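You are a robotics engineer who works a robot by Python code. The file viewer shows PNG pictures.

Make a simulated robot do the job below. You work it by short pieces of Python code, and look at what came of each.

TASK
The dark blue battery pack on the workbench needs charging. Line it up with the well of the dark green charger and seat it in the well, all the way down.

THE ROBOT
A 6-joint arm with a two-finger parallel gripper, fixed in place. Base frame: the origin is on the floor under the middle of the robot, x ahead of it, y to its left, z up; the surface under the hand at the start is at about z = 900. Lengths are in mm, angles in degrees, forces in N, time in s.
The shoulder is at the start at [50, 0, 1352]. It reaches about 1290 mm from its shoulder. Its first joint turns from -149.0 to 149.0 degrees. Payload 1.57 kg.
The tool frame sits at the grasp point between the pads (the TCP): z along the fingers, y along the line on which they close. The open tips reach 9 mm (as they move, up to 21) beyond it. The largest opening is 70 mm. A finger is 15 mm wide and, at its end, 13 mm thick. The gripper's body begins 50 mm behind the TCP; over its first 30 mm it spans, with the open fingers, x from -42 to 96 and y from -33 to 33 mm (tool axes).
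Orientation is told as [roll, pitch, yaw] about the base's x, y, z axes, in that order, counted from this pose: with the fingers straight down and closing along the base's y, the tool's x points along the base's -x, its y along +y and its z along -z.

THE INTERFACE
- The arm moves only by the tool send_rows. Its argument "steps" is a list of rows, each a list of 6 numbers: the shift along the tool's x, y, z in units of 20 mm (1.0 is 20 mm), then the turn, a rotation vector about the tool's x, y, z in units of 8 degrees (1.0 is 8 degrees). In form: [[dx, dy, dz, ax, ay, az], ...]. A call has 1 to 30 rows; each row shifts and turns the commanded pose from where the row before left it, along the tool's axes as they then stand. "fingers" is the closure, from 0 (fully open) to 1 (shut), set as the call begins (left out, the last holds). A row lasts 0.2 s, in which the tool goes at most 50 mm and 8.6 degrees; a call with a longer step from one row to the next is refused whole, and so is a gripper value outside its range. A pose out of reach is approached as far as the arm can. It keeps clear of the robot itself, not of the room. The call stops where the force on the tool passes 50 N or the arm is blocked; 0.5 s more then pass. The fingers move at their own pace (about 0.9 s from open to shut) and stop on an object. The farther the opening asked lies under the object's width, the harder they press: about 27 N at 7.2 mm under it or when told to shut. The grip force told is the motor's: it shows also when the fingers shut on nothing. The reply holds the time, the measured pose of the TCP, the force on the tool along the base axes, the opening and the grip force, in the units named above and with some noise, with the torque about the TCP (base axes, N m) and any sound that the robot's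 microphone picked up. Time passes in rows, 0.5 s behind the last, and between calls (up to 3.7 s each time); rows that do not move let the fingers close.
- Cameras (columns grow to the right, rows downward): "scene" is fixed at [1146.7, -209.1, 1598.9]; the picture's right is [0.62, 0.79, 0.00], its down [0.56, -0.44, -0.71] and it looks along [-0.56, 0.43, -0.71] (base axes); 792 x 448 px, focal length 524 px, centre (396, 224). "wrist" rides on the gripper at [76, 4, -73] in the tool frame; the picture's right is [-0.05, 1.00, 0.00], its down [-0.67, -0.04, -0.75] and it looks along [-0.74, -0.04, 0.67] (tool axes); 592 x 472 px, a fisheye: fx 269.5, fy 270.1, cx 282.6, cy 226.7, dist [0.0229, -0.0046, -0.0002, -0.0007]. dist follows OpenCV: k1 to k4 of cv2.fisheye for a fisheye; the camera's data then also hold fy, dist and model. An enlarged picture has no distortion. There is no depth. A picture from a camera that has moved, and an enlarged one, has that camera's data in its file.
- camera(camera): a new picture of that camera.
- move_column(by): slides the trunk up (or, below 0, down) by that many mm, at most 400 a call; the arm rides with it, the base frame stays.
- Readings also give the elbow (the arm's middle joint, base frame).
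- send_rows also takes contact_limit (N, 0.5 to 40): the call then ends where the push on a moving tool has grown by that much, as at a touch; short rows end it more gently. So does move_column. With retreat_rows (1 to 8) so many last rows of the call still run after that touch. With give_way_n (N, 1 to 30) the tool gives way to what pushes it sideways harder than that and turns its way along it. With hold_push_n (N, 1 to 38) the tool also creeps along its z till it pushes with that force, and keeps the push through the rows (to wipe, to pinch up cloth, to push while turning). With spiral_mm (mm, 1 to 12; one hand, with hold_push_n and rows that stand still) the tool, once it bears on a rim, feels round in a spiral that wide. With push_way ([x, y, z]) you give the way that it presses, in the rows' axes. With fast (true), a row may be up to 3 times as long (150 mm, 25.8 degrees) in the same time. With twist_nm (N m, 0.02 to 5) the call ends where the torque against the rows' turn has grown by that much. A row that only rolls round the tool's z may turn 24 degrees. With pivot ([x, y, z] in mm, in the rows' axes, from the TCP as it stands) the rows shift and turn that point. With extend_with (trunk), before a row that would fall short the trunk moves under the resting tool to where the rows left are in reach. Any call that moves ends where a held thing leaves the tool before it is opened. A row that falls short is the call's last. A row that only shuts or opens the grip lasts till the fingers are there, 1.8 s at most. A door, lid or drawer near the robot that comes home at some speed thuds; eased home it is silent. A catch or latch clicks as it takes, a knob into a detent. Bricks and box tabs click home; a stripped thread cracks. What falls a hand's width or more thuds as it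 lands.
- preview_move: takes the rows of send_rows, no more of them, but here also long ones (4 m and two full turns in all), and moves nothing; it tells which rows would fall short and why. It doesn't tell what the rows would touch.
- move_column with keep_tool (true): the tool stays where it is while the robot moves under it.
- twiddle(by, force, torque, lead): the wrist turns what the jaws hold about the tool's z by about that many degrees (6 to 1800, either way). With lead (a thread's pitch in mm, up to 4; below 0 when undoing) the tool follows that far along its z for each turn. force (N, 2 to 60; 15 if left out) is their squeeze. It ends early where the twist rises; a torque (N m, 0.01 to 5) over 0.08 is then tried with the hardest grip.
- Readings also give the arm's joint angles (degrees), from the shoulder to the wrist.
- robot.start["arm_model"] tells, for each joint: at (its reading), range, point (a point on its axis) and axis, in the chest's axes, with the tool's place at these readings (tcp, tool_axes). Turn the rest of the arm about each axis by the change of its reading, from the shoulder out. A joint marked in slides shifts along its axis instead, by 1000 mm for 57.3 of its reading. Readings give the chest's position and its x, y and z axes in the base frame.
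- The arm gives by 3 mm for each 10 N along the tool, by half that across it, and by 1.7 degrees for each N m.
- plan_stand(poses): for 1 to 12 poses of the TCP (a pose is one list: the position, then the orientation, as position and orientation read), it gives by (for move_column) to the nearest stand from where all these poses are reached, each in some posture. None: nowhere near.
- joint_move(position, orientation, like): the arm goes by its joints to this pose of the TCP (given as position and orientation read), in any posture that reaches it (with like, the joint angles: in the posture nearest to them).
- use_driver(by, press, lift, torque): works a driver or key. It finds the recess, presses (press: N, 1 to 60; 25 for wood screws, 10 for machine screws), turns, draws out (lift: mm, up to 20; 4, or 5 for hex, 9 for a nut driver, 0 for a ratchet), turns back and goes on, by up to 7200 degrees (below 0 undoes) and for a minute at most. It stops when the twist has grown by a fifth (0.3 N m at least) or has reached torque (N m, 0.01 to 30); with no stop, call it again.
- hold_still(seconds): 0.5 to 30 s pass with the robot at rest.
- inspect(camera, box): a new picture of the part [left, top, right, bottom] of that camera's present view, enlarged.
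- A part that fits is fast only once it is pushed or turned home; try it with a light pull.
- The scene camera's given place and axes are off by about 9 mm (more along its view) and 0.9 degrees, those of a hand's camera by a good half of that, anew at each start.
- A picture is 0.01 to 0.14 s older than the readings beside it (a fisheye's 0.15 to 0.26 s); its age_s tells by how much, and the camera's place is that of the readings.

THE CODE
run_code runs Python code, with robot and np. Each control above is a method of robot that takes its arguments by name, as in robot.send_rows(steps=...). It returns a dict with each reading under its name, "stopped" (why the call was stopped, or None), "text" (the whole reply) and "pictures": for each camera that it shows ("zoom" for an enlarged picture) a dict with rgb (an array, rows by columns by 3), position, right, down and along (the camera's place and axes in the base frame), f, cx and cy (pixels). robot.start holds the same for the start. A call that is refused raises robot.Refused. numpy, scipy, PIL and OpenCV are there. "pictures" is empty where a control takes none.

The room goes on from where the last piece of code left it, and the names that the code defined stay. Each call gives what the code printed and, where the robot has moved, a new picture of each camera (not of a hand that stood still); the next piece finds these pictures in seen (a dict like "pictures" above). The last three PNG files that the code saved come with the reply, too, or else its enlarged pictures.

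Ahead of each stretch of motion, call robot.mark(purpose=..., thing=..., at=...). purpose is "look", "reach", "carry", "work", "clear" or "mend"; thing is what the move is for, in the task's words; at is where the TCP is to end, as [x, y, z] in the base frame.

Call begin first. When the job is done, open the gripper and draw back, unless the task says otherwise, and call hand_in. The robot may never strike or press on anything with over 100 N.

Request:
begin()

```text
The code runs in /workdir/runs/start0.
t: 0.0
position: [675.0, 29.7, 1166.0]
orientation: [0.1, 0.0, 0.0]
wrist_force: [0.2, 0.8, -0.1]
moment: [0.01, -0.01, 0.01]
opening: 69.6
gripper_force: 0.1
joint angles: [-2.8, 0.0, 4.2, 4.2, 0.0, -90.0, 2.8]
elbow: [573.5, 26.2, 1348.7]
trunk travel left (down, up): [-847.0, 123.0]
chest position: [-0.6, -0.5, 1351.6]
chest axes: [[1.0, -0.0002, -0.0001], [0.0002, 1.0, 0.0], [0.0001, 0.0, 1.0]]
at 0 s; pictures: scene, wrist
```

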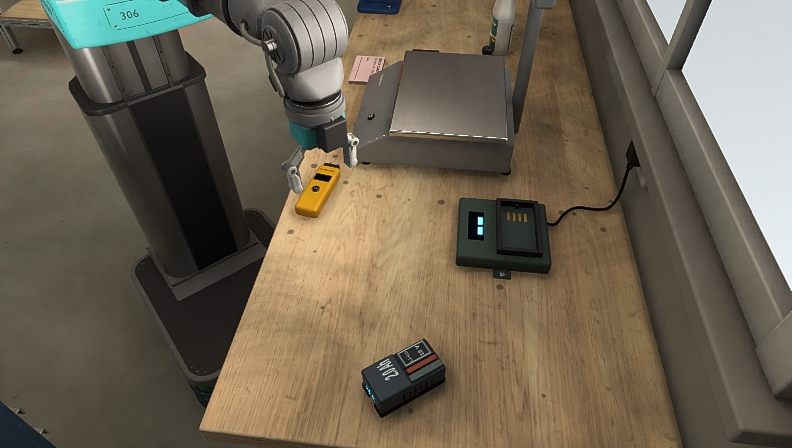

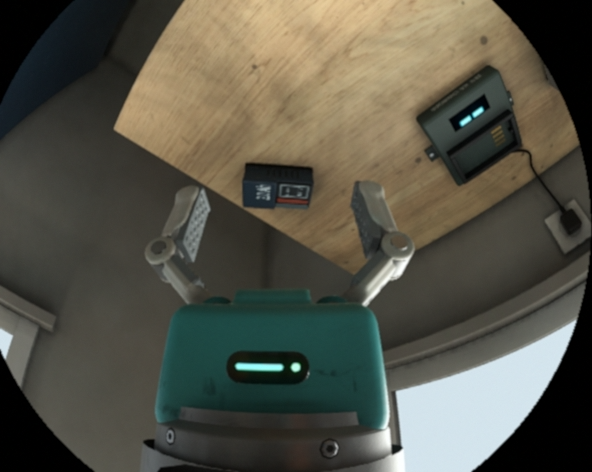

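```python
print(robot.start.keys())
print(robot.start['arm_model'])
for k,p in robot.start['pictures'].items():
    print(k,{a:b for a,b in p.items() if a!='rgb'})
a=robot.inspect(camera='scene',box=[340,320,470,430])
b=robot.inspect(camera='scene',box=[440,180,570,290])
print(a['text'])
print({k:v for k,v in a['pictures']['zoom'].items() if k!='rgb'}, a['pictures']['zoom']['rgb'].shape)
```

```text
dict_keys(['stopped', 'text', 't', 'position', 'orientation', 'wrist_force', 'moment', 'opening', 'gripper_force', 'joint angles', 'elbow', 'trunk travel left (down, up)', 'chest position', 'chest axes', 'pictures', 'arm_model'])
{'at': [-2.79, 0.0, 4.15, 4.15, 0.0, -89.98, 2.8], 'range': [[-147.0, 147.0], [0.0, 0.0], [0.0, 18.0], [0.0, 18.0], [-164.0, 164.0], [-115.0, 115.0], [-172.0, 172.0]], 'point': [[49.9, 0.0, -109.8], [49.9, 0.0, 0.2], [481.8, 21.0, 0.2], [574.2, 25.5, 0.2], [574.2, 25.5, 0.2], [674.1, 30.4, 0.2], [674.1, 30.4, -64.8]], 'axis': [[0.0001, 0.0, -1.0], [0.0, 0.0, 0.0], [0.9988, 0.0487, 0.0001], [0.9988, 0.0487, 0.0001], [0.9988, 0.0487, 0.0001], [0.0487, -0.9988, 0.0], [0.0004, 0.0, -1.0]], 'slides': [False, False, True, True, False, False, False], 'tcp': [674.1, 30.4, -185.9], 'tool_axes': [[-1.0, 0.0001, -0.0004], [0.0001, 1.0, 0.0], [0.0004, 0.0, -1.0]]}
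scene {'position': array([1146.7, -209.1, 1598.9]), 'right': array([0.6161, 0.7877, 0.    ]), 'down': array([ 0.5584, -0.4367, -0.7053]), 'along': array([-0.5556,  0.4345, -0.7089]), 'f': 524.0, 'cx': 396.0, 'cy': 224.0, 'age_s': 0.094}
wrist {'position': array([ 597.1,   33.1, 1239. ]), 'right': array([5.470e-02, 9.985e-01, 5.000e-04]), 'down': array([ 0.6651, -0.0367,  0.7459]), 'along': array([ 0.7447, -0.0404, -0.6661]), 'f': 269.5, 'cx': 282.6, 'cy': 226.7, 'fy': 270.1, 'dist': array([ 0.0229, -0.0046, -0.0002, -0.0007]), 'model': 'fisheye', 'age_s': 0.195}
4.07 times; it has an f, cx and cy of its own
{'position': array([1146.7, -209.1, 1598.9]), 'right': array([0.6161, 0.7877, 0.    ]), 'down': array([ 0.5584, -0.4367, -0.7053]), 'along': array([-0.5556,  0.4345, -0.7089]), 'f': 2134.2, 'cx': 359.3, 'cy': -391.0, 'age_s': 0.094} (448, 792, 3)
at 0 s; pictures: 002_zoom.png, 003_zoom.png
```

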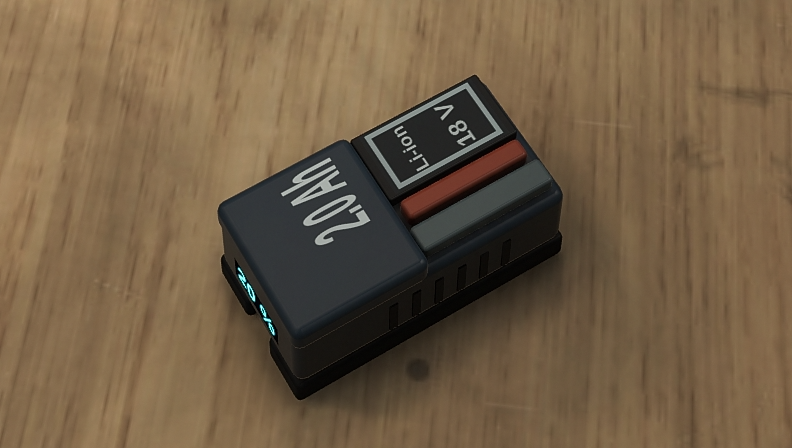

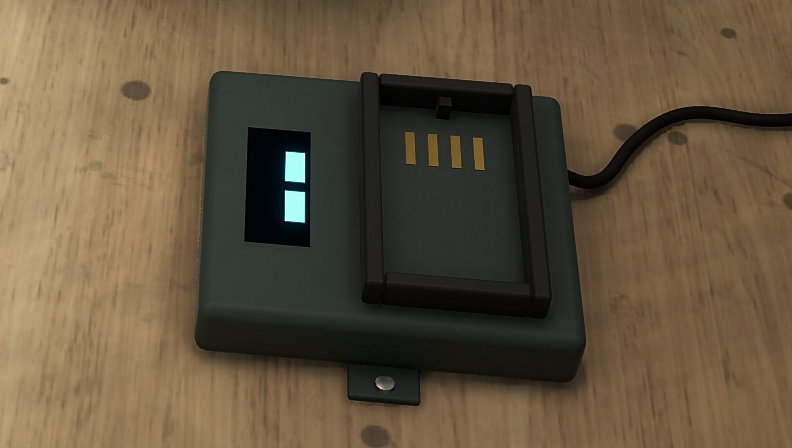

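```python
from PIL import Image
Z={}
def zoom(name,cam,box):
    r=robot.inspect(camera=cam,box=box); p=r['pictures']['zoom']; Z[name]=p
    print(name,r['text'],{k:v for k,v in p.items() if k!='rgb'},p['rgb'].shape)
    return p
Z['sb0']=a['pictures']['zoom'];Z['sc0']=b['pictures']['zoom']
zoom('wb0','wrist',[228,146,328,226])
zoom('wc0','wrist',[405,55,540,195])
zoom('sc1','scene',[470,188,570,262])
```

```text
wb0 5.69 times; it has an f, cx and cy of its own {'position': array([ 597.1,   33.1, 1239. ]), 'right': array([5.470e-02, 9.985e-01, 5.000e-04]), 'down': array([ 0.6651, -0.0367,  0.7459]), 'along': array([ 0.7447, -0.0404, -0.6661]), 'f': 1532.8, 'cx': 323.5, 'cy': 536.6, 'age_s': 0.195} (592, 592, 3)
wc0 1.09 times; it has an f, cx and cy of its own {'position': array([ 597.1,   33.1, 1239. ]), 'right': array([5.470e-02, 9.985e-01, 5.000e-04]), 'down': array([ 0.6651, -0.0367,  0.7459]), 'along': array([ 0.7447, -0.0404, -0.6661]), 'f': 293.3, 'cx': -37.2, 'cy': 628.8, 'age_s': 0.195} (592, 592, 3)
sc1 6.05 times; it has an f, cx and cy of its own {'position': array([1146.7, -209.1, 1598.9]), 'right': array([0.6161, 0.7877, 0.    ]), 'down': array([ 0.5584, -0.4367, -0.7053]), 'along': array([-0.5556,  0.4345, -0.7089]), 'f': 3172.4, 'cx': -354.7, 'cy': 217.9, 'age_s': 0.094} (448, 792, 3)
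at 0 s; pictures: 004_zoom.png, 005_zoom.png, 006_zoom.png
```

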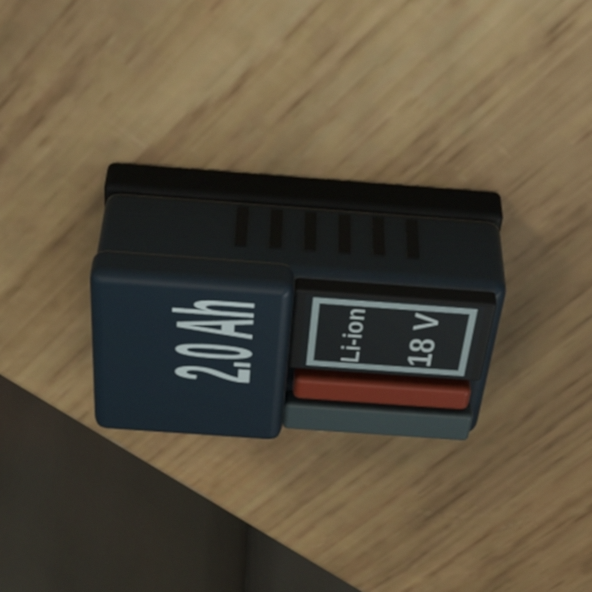

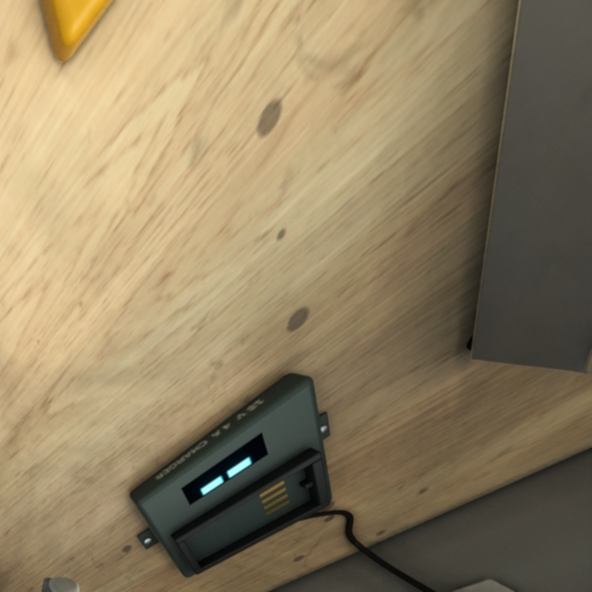

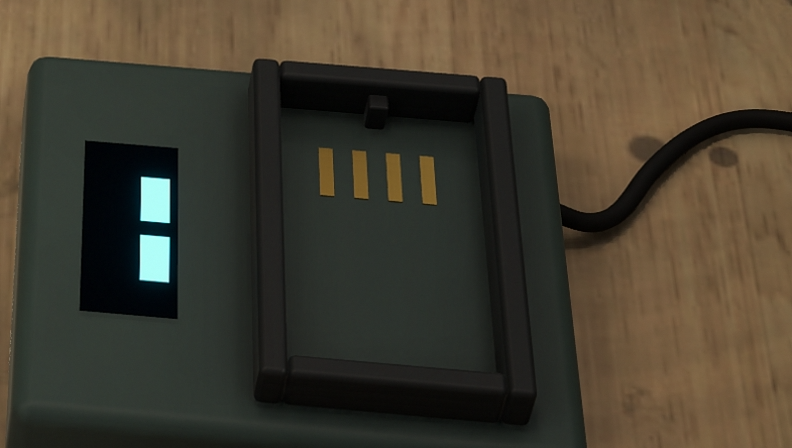

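```python
import cv2
from scipy.spatial.transform import Rotation as Rot
def ray(p,u,v):
    if p.get('model')=='fisheye':
        K=np.array([[p['f'],0,p['cx']],[0,p['fy'],p['cy']],[0,0,1.]])
        x,y=cv2.fisheye.undistortPoints(np.array([[[u,v]]],float),K,np.array(p['dist'],float))[0,0]
    else:
        x=(u-p['cx'])/p['f'];y=(v-p['cy'])/p['f']
    d=np.array(p['right'])*x+np.array(p['down'])*y+np.array(p['along'])
    return np.array(p['position'],float),d/np.linalg.norm(d)
def onz(p,u,v,z):
    o,d=ray(p,u,v);return o+d*(z-o[2])/d[2]
def proj(p,X):
    X=np.atleast_2d(X)-np.array(p['position'])
    c=np.stack([X@np.array(p['right']),X@np.array(p['down']),X@np.array(p['along'])],1)
    if p.get('model')=='fisheye':
        K=np.array([[p['f'],0,p['cx']],[0,p['fy'],p['cy']],[0,0,1.]])
        return cv2.fisheye.projectPoints(c[None],np.zeros(3),np.zeros(3),K,np.array(p['dist'],float))[0][0]
    return np.stack([c[:,0]/c[:,2]*p['f']+p['cx'],c[:,1]/c[:,2]*p['f']+p['cy']],1)
def tri(obs):
    A=np.zeros((3,3));B=np.zeros(3);rs=[ray(*o) for o in obs]
    for o,d in rs:
        M=np.eye(3)-np.outer(d,d);A+=M;B+=M@o
    X=np.linalg.solve(A,B)
    return X,[np.linalg.norm(np.cross(X-o,d)) for o,d in rs]
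np.set_printoptions(precision=2,suppress=True)
# battery top corners
for s,w in [((220,207),(92,263)),((297,337),(98,426)),((349,141),(291,273)),((426,264),(278,436)),((476,75),(496,303)),((463,85),(476,309)),((502,131),(467,376)),((365,137),(314,297)),((400,188),(307,367))]:
    print(tri([(Z['sb0'],*s),(Z['wb0'],*w)]))
print('charger')
for s,w in [((385,383),(147,541)),((248,128),(264,434)),((245,241),(183,489)),((310,247),(193,504)),((310,132),(267,454))]:
    print(tri([(Z['sc0'],*s),(Z['wc0'],*w)]))
def bright(p,name,g=0.5,s=1,crop=None):
    im=p['rgb'].astype(float)/255
    if crop: im=im[crop[1]:crop[3],crop[0]:crop[2]]
    im=(np.clip(im**g*1.15,0,1)*255).astype(np.uint8)
    im=cv2.resize(im,None,fx=s,fy=s,interpolation=cv2.INTER_CUBIC)
    Image.fromarray(im).save(name)
zoom('sb1','scene',[355,338,455,420])
zoom('wc1','wrist',[440,100,530,190])
bright(Z['sb1'],'sb1.png',s=2);bright(Z['sc1'],'sc1.png',s=2);bright(Z['wc1'],'wc1.png',s=2)
```

```text
(array([827.39, -28.09, 945.25]), [np.float64(7.392104313451593), np.float64(7.392104313451669)])
(array([880.88, -35.52, 945.88]), [np.float64(7.307537456663818), np.float64(7.307537456663887)])
(array([834.46,  20.46, 944.35]), [np.float64(8.572707709050677), np.float64(8.572707709050732)])
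(array([887.52,  12.46, 946.09]), [np.float64(7.755322402285889), np.float64(7.7553224022858664)])
(array([843.94,  70.27, 947.74]), [np.float64(8.597214977673966), np.float64(8.597214977673987)])
(array([844.57,  64.59, 948.43]), [np.float64(7.806101887961244), np.float64(7.80610188796115)])
(array([866.88,  63.05, 948.38]), [np.float64(8.15566937153998), np.float64(8.155669371539975)])
(array([838.75,  25.09, 948.15]), [np.float64(7.800765312862064), np.float64(7.800765312862022)])
(array([861.44,  22.13, 948.22]), [np.float64(7.982745338201114), np.float64(7.982745338201056)])
charger
(array([815.27, 266.72, 911.36]), [np.float64(11.094650924433099), np.float64(11.094650924433168)])
(array([691.09, 306.15, 939.87]), [np.float64(9.812856643249614), np.float64(9.812856643249606)])
(array([737.94, 259.14, 938.04]), [np.float64(9.680056816154547), np.float64(9.680056816154561)])
(array([756.01, 280.12, 935.2 ]), [np.float64(9.896568644772126), np.float64(9.89656864477213)])
(array([709.3 , 325.46, 937.33]), [np.float64(11.805198120473674), np.float64(11.805198120473715)])
sb1 5.46 times; it has an f, cx and cy of its own {'position': array([1146.7, -209.1, 1598.9]), 'right': array([0.62, 0.79, 0.  ]), 'down': array([ 0.56, -0.44, -0.71]), 'along': array([-0.56,  0.43, -0.71]), 'f': 2862.9, 'cx': 346.8, 'cy': -622.8, 'age_s': 0.094} (448, 792, 3)
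wc1 2.86 times; it has an f, cx and cy of its own {'position': array([ 597.1,   33.1, 1239. ]), 'right': array([0.05, 1.  , 0.  ]), 'down': array([ 0.67, -0.04,  0.75]), 'along': array([ 0.74, -0.04, -0.67]), 'f': 770.7, 'cx': -508.4, 'cy': 635.9, 'age_s': 0.195} (592, 592, 3)
at 0 s; pictures: sb1.png, sc1.png, wc1.png
```

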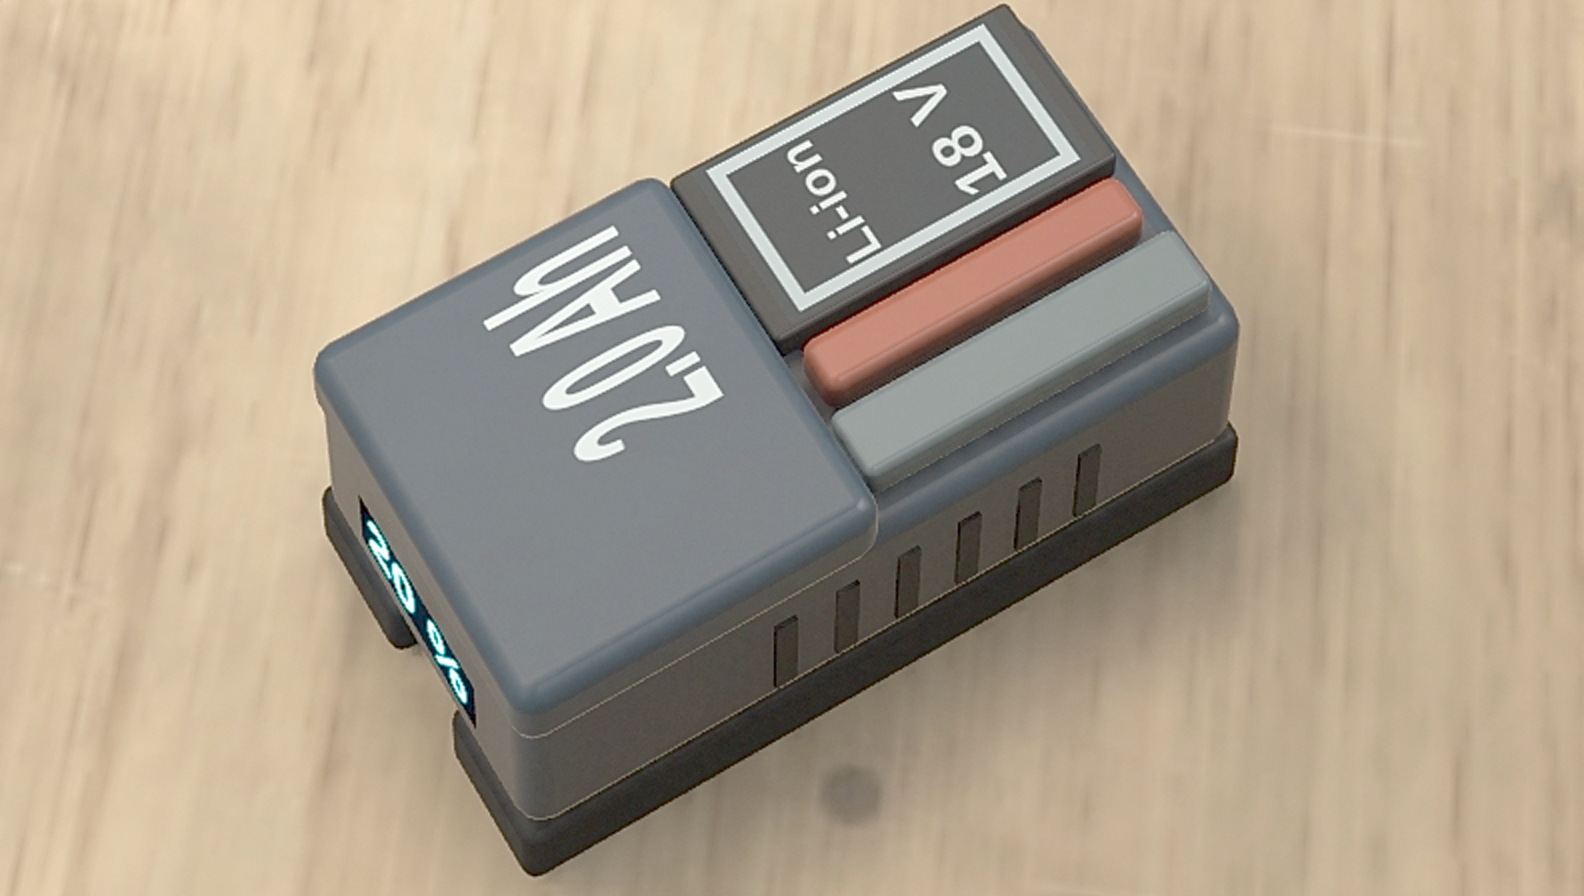

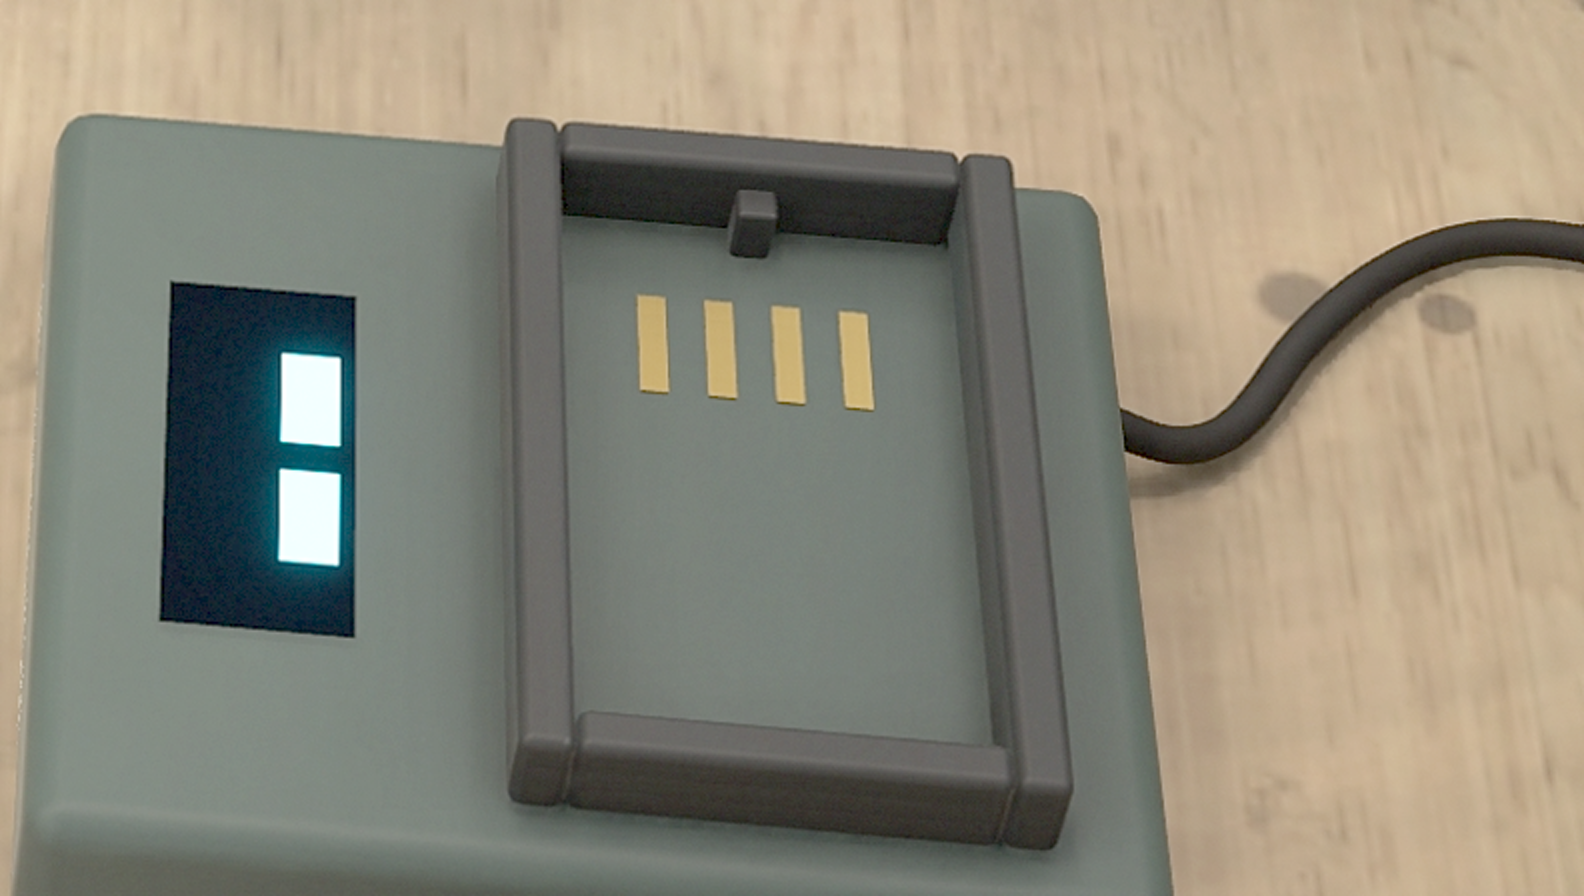

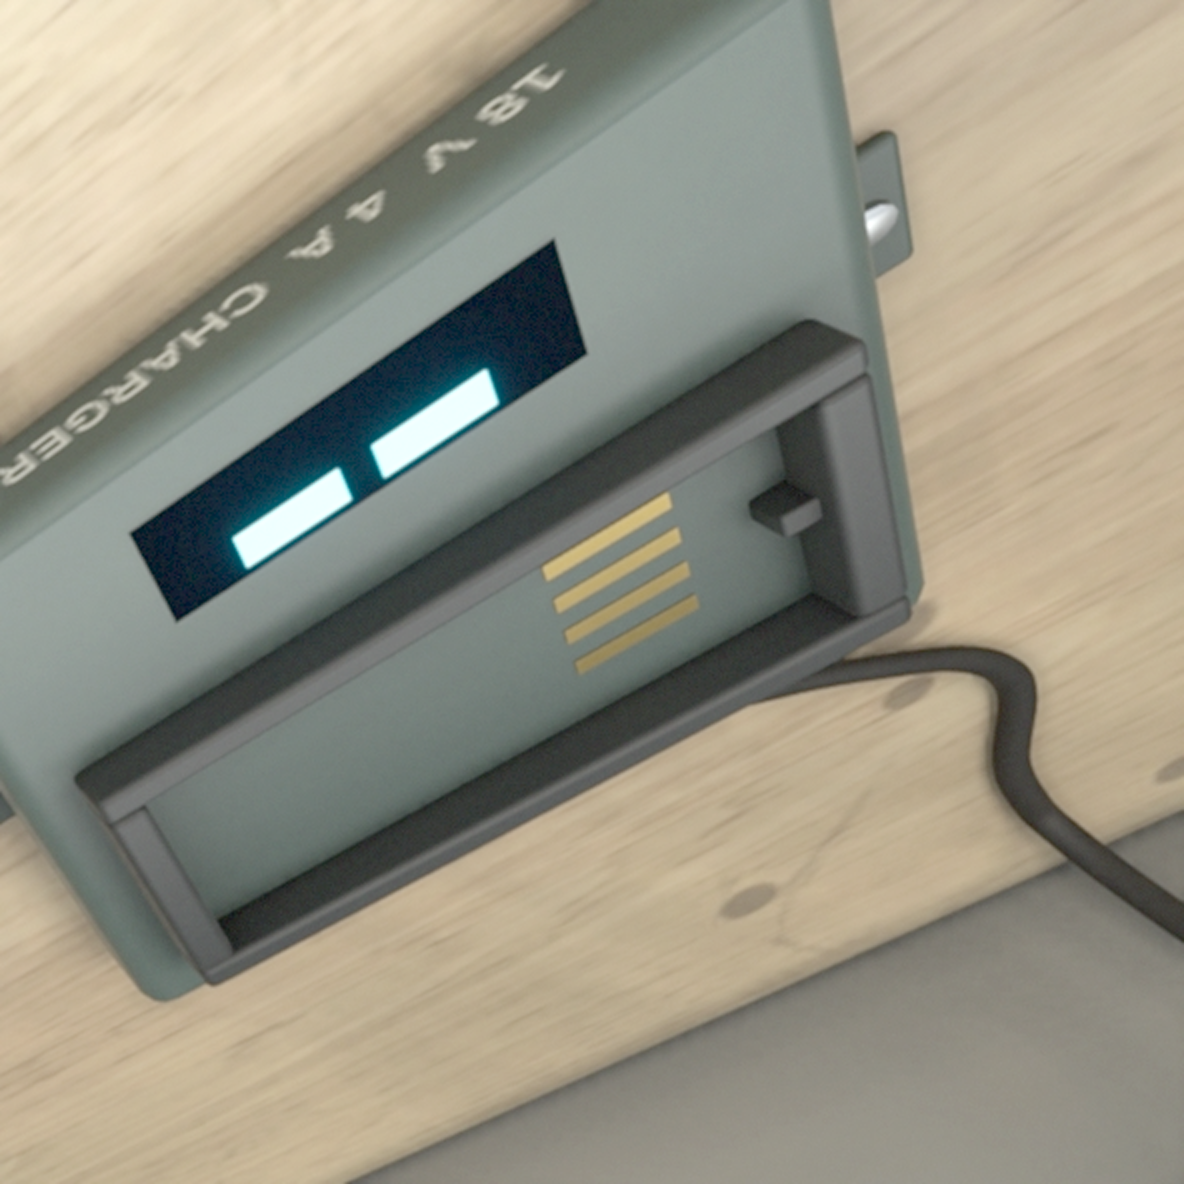

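```python
R0=np.diag([-1.,1,-1])
def Rof(o): return Rot.from_euler('xyz',o,degrees=True).as_matrix()@R0
def rows_between(poses):
    rows=[]
    for (p0,Ra),(p1,Rb) in zip(poses[:-1],poses[1:]):
        d=Ra.T@(np.array(p1)-np.array(p0))/20
        r=Rot.from_matrix(Ra.T@Rb).as_rotvec(degrees=True)/8
        rows.append([float(x) for x in np.r_[d,r]])
    return rows
def line(p0,o0,p1,o1,n):
    return [(np.array(p0)+(np.array(p1)-np.array(p0))*s,Rof(np.array(o0)+(np.array(o1)-np.array(o0))*s)) for s in np.linspace(0,1,n+1)]
print(robot.plan_stand(poses=[[860,17,1050,0,0,81],[860,17,925,0,0,81],[770,335,1020,0,0,-45],[770,335,960,0,0,-45]])['text'])
print(robot.plan_stand(poses=[[860,17,925,0,0,81]])['text'])
print(robot.preview_move(steps=rows_between(line(robot.start['position'],[0,0,0],[860,17,1020],[0,0,81],12)))['text'])
print(robot.preview_move(steps=rows_between(line(robot.start['position'],[0,0,0],[860,17,925],[0,0,81],12)))['text'])
```

```text
by: None
by: None
would fall short: row 1, 2, 3, 4, 5, 6, 7, 8, 9, 10, 11, 12 (row 1: the arm can't take that pose from this posture; short by 18.0 mm and 6.0 degrees; no clear posture reaches the last pose from here; with extend_with the robot looks for a place from which the rows are in reach)
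would fall short: row 1, 2, 3, 4, 5, 6, 7, 8, 9, 10, 11, 12 (row 1: the arm can't take that pose from this posture; short by 25.0 mm and 6.0 degrees; no clear posture reaches the last pose from here; with extend_with the robot looks for a place from which the rows are in reach)
at 0 s; pictures: scene, wrist
```

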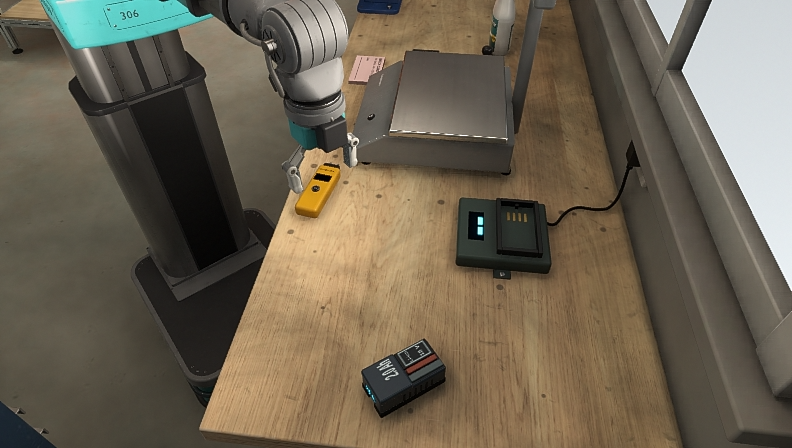

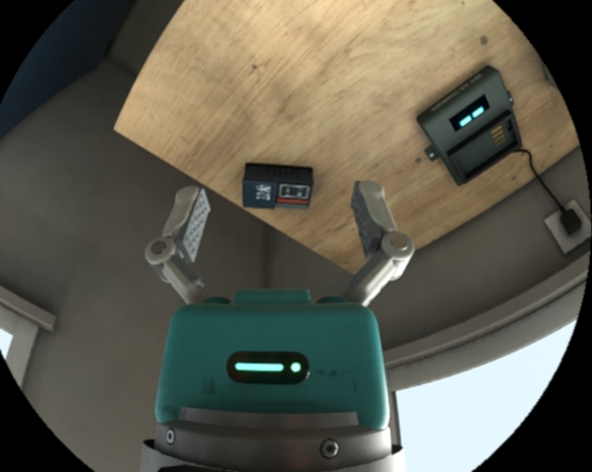

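```python
P0=np.array(robot.start['position'])
for nm,p1,o1,n in [('level',[860,17,1166],[0,0,0],10),('level+turn',[860,17,1166],[0,0,81],12),('turn',P0,[0,0,81],12),('down10',P0-[0,0,10],[0,0,0],5),('down100',P0-[0,0,100],[0,0,0],20),('up100',P0+[0,0,100],[0,0,0],20)]:
    r=robot.preview_move(steps=rows_between(line(P0,[0,0,0],p1,o1,n)))
    print(nm,r['text'])
print(r.keys())
for z in [1166,1100,1050,1000,950,925]:
    print(z,robot.plan_stand(poses=[[860,17,z,0,0,81]])['text'],robot.plan_stand(poses=[[860,17,z,0,0,0]])['text'],robot.plan_stand(poses=[[770,335,z,0,0,-45]])['text'])
```

```text
level every row is in reach
level+turn every row is in reach
turn every row is in reach
down10 would fall short: row 2, 4 (row 2: the arm can't take that pose from this posture; short by 4.0 mm and 0.0 degrees; no clear posture reaches the last pose from here; with extend_with the robot looks for a place from which the rows are in reach)
down100 would fall short: row 1, 2, 3, 4, 5, 6, 7, 8, 9, 10, 11, 12, 13, 14, 15, 16, 17, 18, 19, 20 (row 1: the arm can't take that pose from this posture; short by 5.0 mm and 0.0 degrees; the last pose is in reach with the trunk moved by -100.0 mm; with extend_with the robot looks for a place from which the rows are in reach)
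up100 would fall short: row 1, 2, 3, 4, 5, 6, 7, 8, 9, 10, 11, 12, 13, 14, 15, 16, 17, 18, 19, 20 (row 1: the arm can't take that pose from this posture; short by 5.0 mm and 0.0 degrees; the last pose is in reach with the trunk moved by 100.0 mm; with extend_with the robot looks for a place from which the rows are in reach)
dict_keys(['stopped', 'text', 'would fall short', 'pictures'])
1166 by: 0.0 by: 0.0 by: 0.0
1100 by: None by: None by: None
1050 by: None by: None by: None
1000 by: None by: None by: None
950 by: None by: None by: None
925 by: None by: None by: None
at 0 s; pictures: scene, wrist
```

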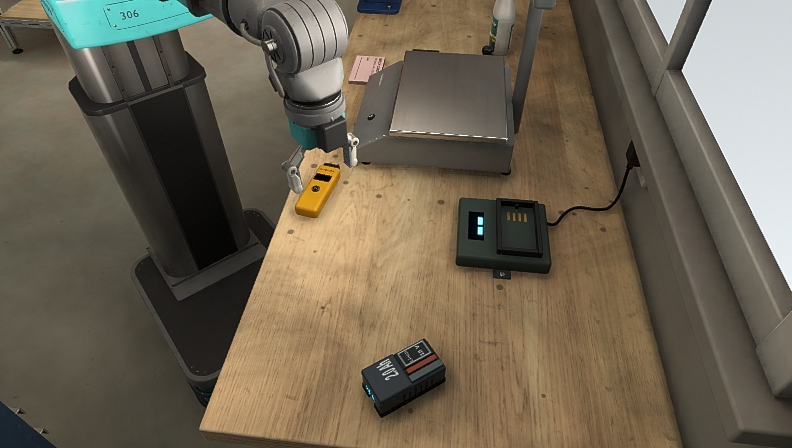

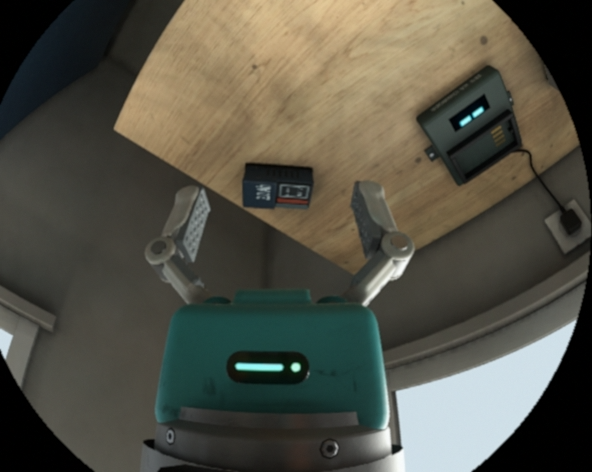

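```python
def zq(cam,box):
    return robot.inspect(camera=cam,box=[int(round(x)) for x in box])['pictures']['zoom']
ST=[zq('scene',[x,y,x+198,y+112]) for x in (200,350,500) for y in (140,240,336)]
W0=[zq('wrist',[x,y,x+110,y+110]) for x in (130,220,310,400) for y in (10,90,170)]
def ortho(tiles,z=900,x0=500,x1=1050,y0=-200,y1=480,res=0.5):
    xs=np.arange(x0,x1,res);ys=np.arange(y0,y1,res)
    X,Y=np.meshgrid(xs,ys);P=np.stack([X.ravel(),Y.ravel(),np.full(X.size,z)],1)
    out=np.zeros(X.shape+(3,),np.uint8);best=np.zeros(X.shape)
    for t in tiles:
        uv=proj(t,P).reshape(X.shape+(2,)).astype(np.float32)
        dep=((P-t['position'])@t['along']).reshape(X.shape)
        h,w=t['rgb'].shape[:2]
        m=(uv[...,0]>1)&(uv[...,0]<w-2)&(uv[...,1]>1)&(uv[...,1]<h-2)&(dep>0)&(t['f']>best)
        im=cv2.remap(t['rgb'],uv[...,0],uv[...,1],cv2.INTER_LINEAR)
        out[m]=im[m];best[m]=t['f']
    return out
oa=ortho(ST);ob=ortho(W0)
Image.fromarray(np.hstack([oa,ob])[::-1]).resize((1650,1020)).save('o.png')
g=zoom('sg0','scene',[270,110,380,200]);bright(g,'g.png',g=0.7,s=2)
print([ (round(t['f']),round(t['cx']),round(t['cy'])) for t in W0])
```

```text
sg0 4.98 times; it has an f, cx and cy of its own {'position': array([1146.7, -209.1, 1598.9]), 'right': array([0.62, 0.79, 0.  ]), 'down': array([ 0.56, -0.44, -0.71]), 'along': array([-0.56,  0.43, -0.71]), 'f': 2608.5, 'cx': 749.4, 'cy': 567.5, 'age_s': 0.094} (448, 792, 3)
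[(776, 684, 917), (1104, 768, 694), (1231, 788, 305), (950, 332, 987), (1281, 337, 719), (1410, 338, 305), (813, -44, 931), (1163, -119, 707), (1281, -131, 305), (348, -155, 746), (758, -353, 619), (900, -417, 304)]
at 0 s; pictures: o.png, g.png
```

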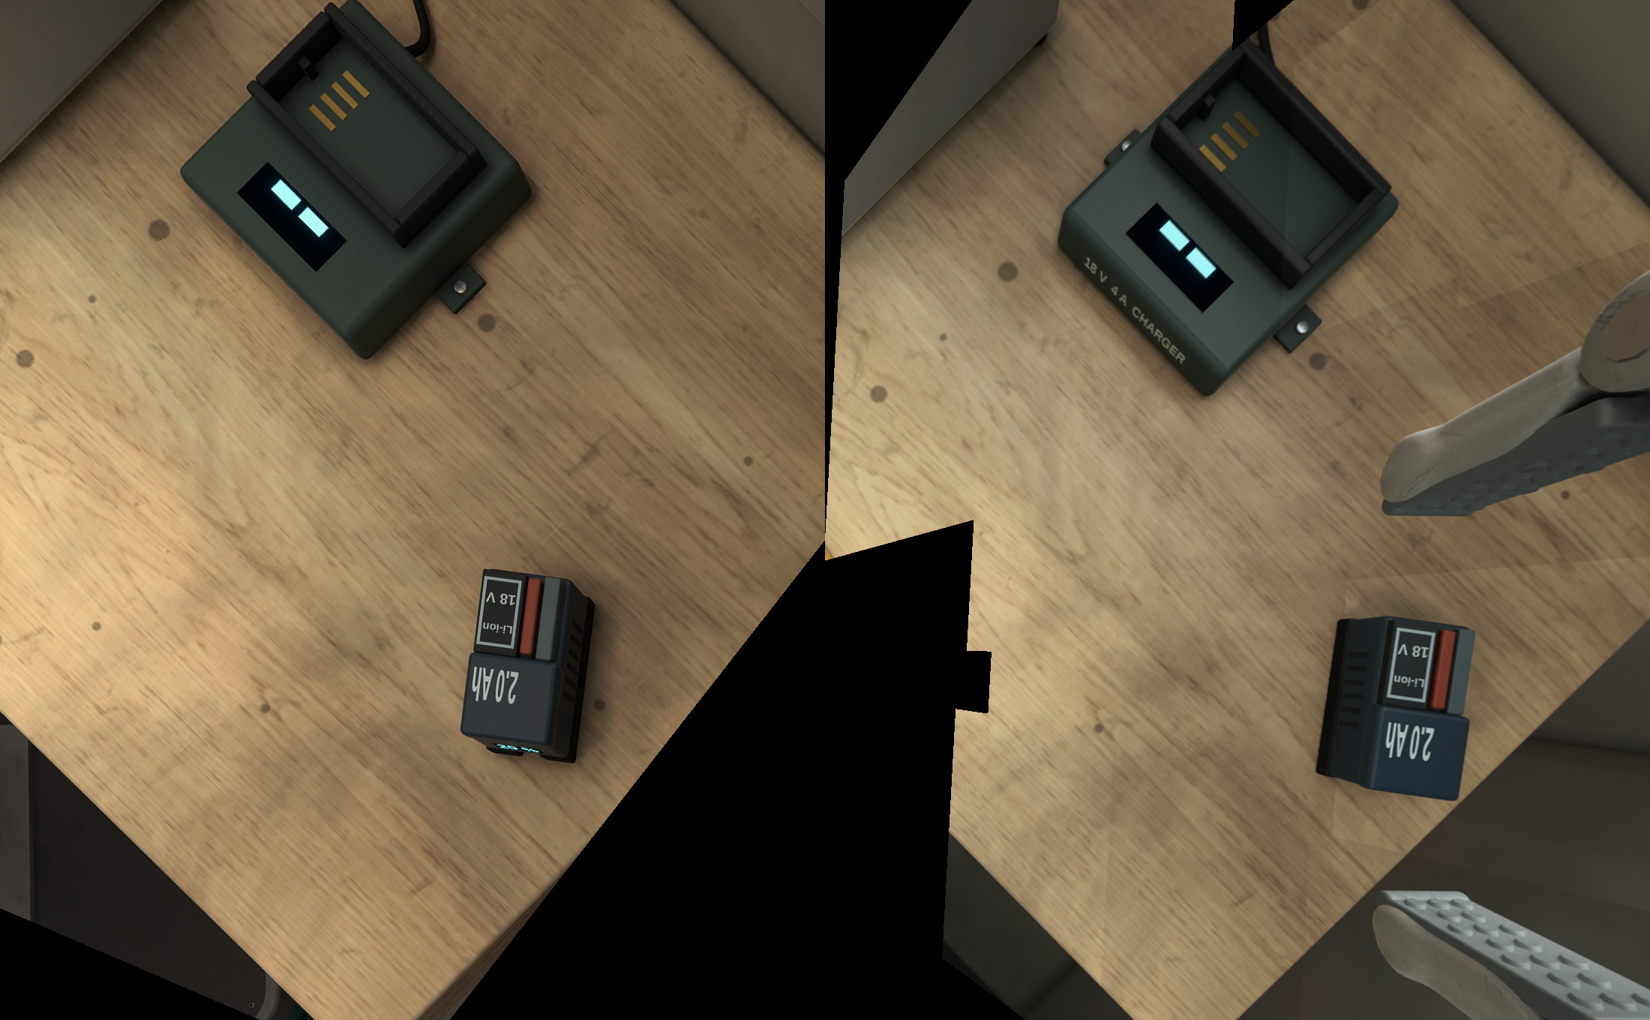

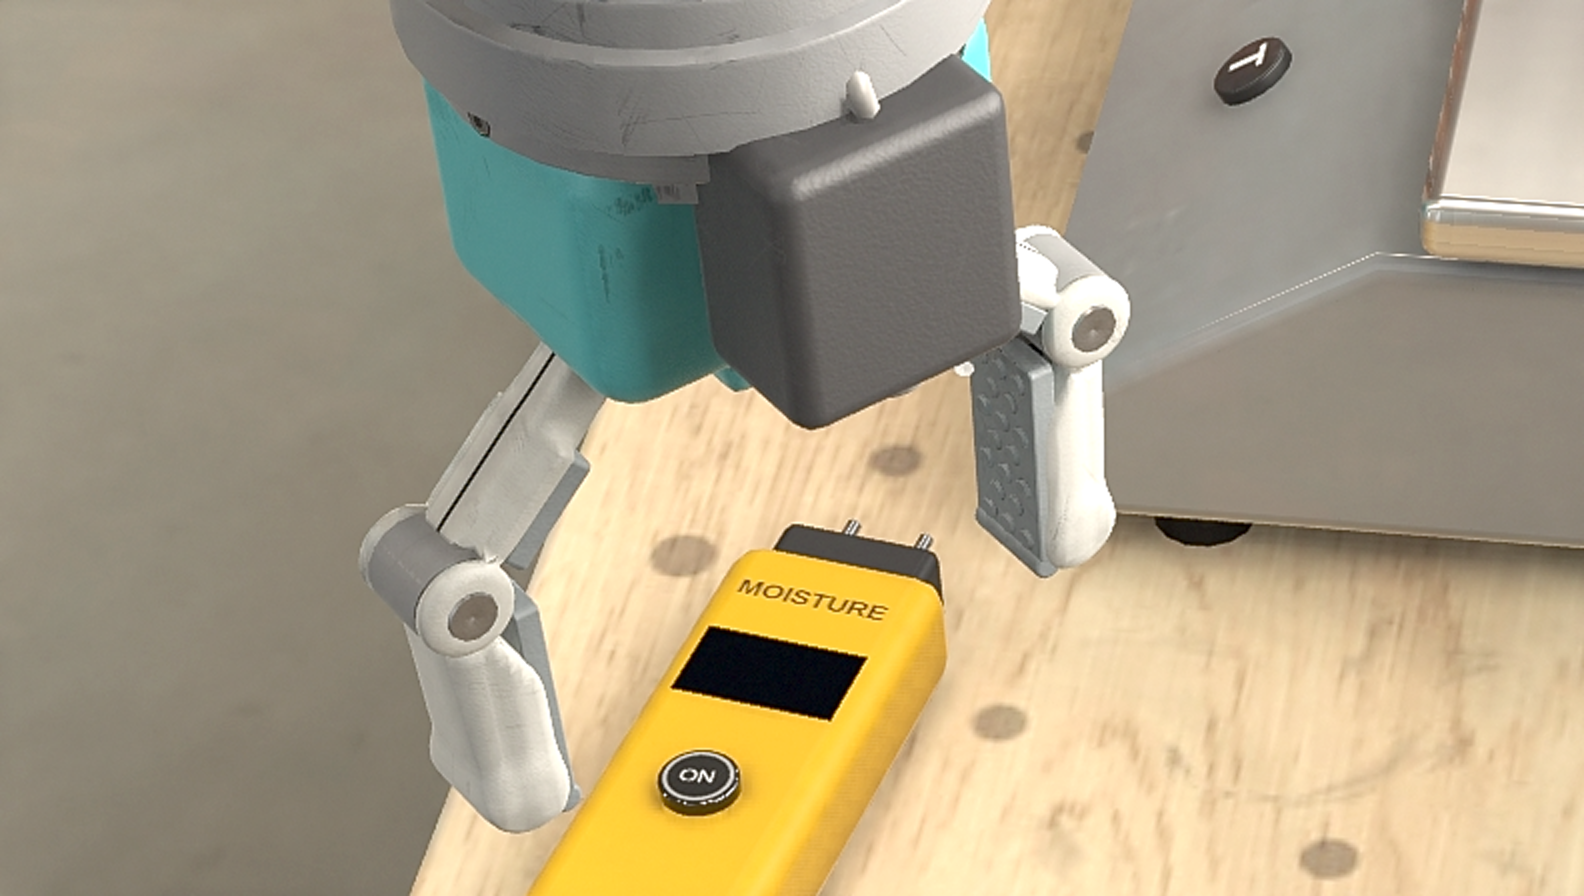

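```python
tips=np.array([P0+[sx*7.5,sy*34.8,-9] for sy in (-1,1) for sx in (1,-1)])
print(proj(Z['sg0'],tips)*2)
fl=zoom('wfl0','wrist',[150,175,230,270]);fr=zoom('wfr0','wrist',[335,170,415,265])
print(proj(fl,tips)*1.5,proj(fr,tips)*1.5)
bright(fl,'fl.png',g=0.8,s=1.5);bright(fr,'fr.png',g=0.8,s=1.5)
```

```text
[[508.05 845.42]
 [448.25 783.63]
 [965.96 628.32]
 [903.28 571.8 ]]
wfl0 5.71 times; it has an f, cx and cy of its own {'position': array([ 597.1,   33.1, 1239. ]), 'right': array([0.05, 1.  , 0.  ]), 'down': array([ 0.67, -0.04,  0.75]), 'along': array([ 0.74, -0.04, -0.67]), 'f': 1538.5, 'cx': 862.6, 'cy': 322.5, 'age_s': 0.195} (592, 592, 3)
wfr0 5.70 times; it has an f, cx and cy of its own {'position': array([ 597.1,   33.1, 1239. ]), 'right': array([0.05, 1.  , 0.  ]), 'down': array([ 0.67, -0.04,  0.75]), 'along': array([ 0.74, -0.04, -0.67]), 'f': 1536.6, 'cx': -270.3, 'cy': 354.2, 'age_s': 0.195} (592, 592, 3)
[[ 648.13  426.67]
 [ 564.26  208.78]
 [2003.96  374.89]
 [2061.04  145.74]] [[-1050.42   474.29]
 [-1134.19   256.67]
 [  303.73   422.57]
 [  360.74   193.71]]
at 0 s; pictures: fl.png, fr.png
```

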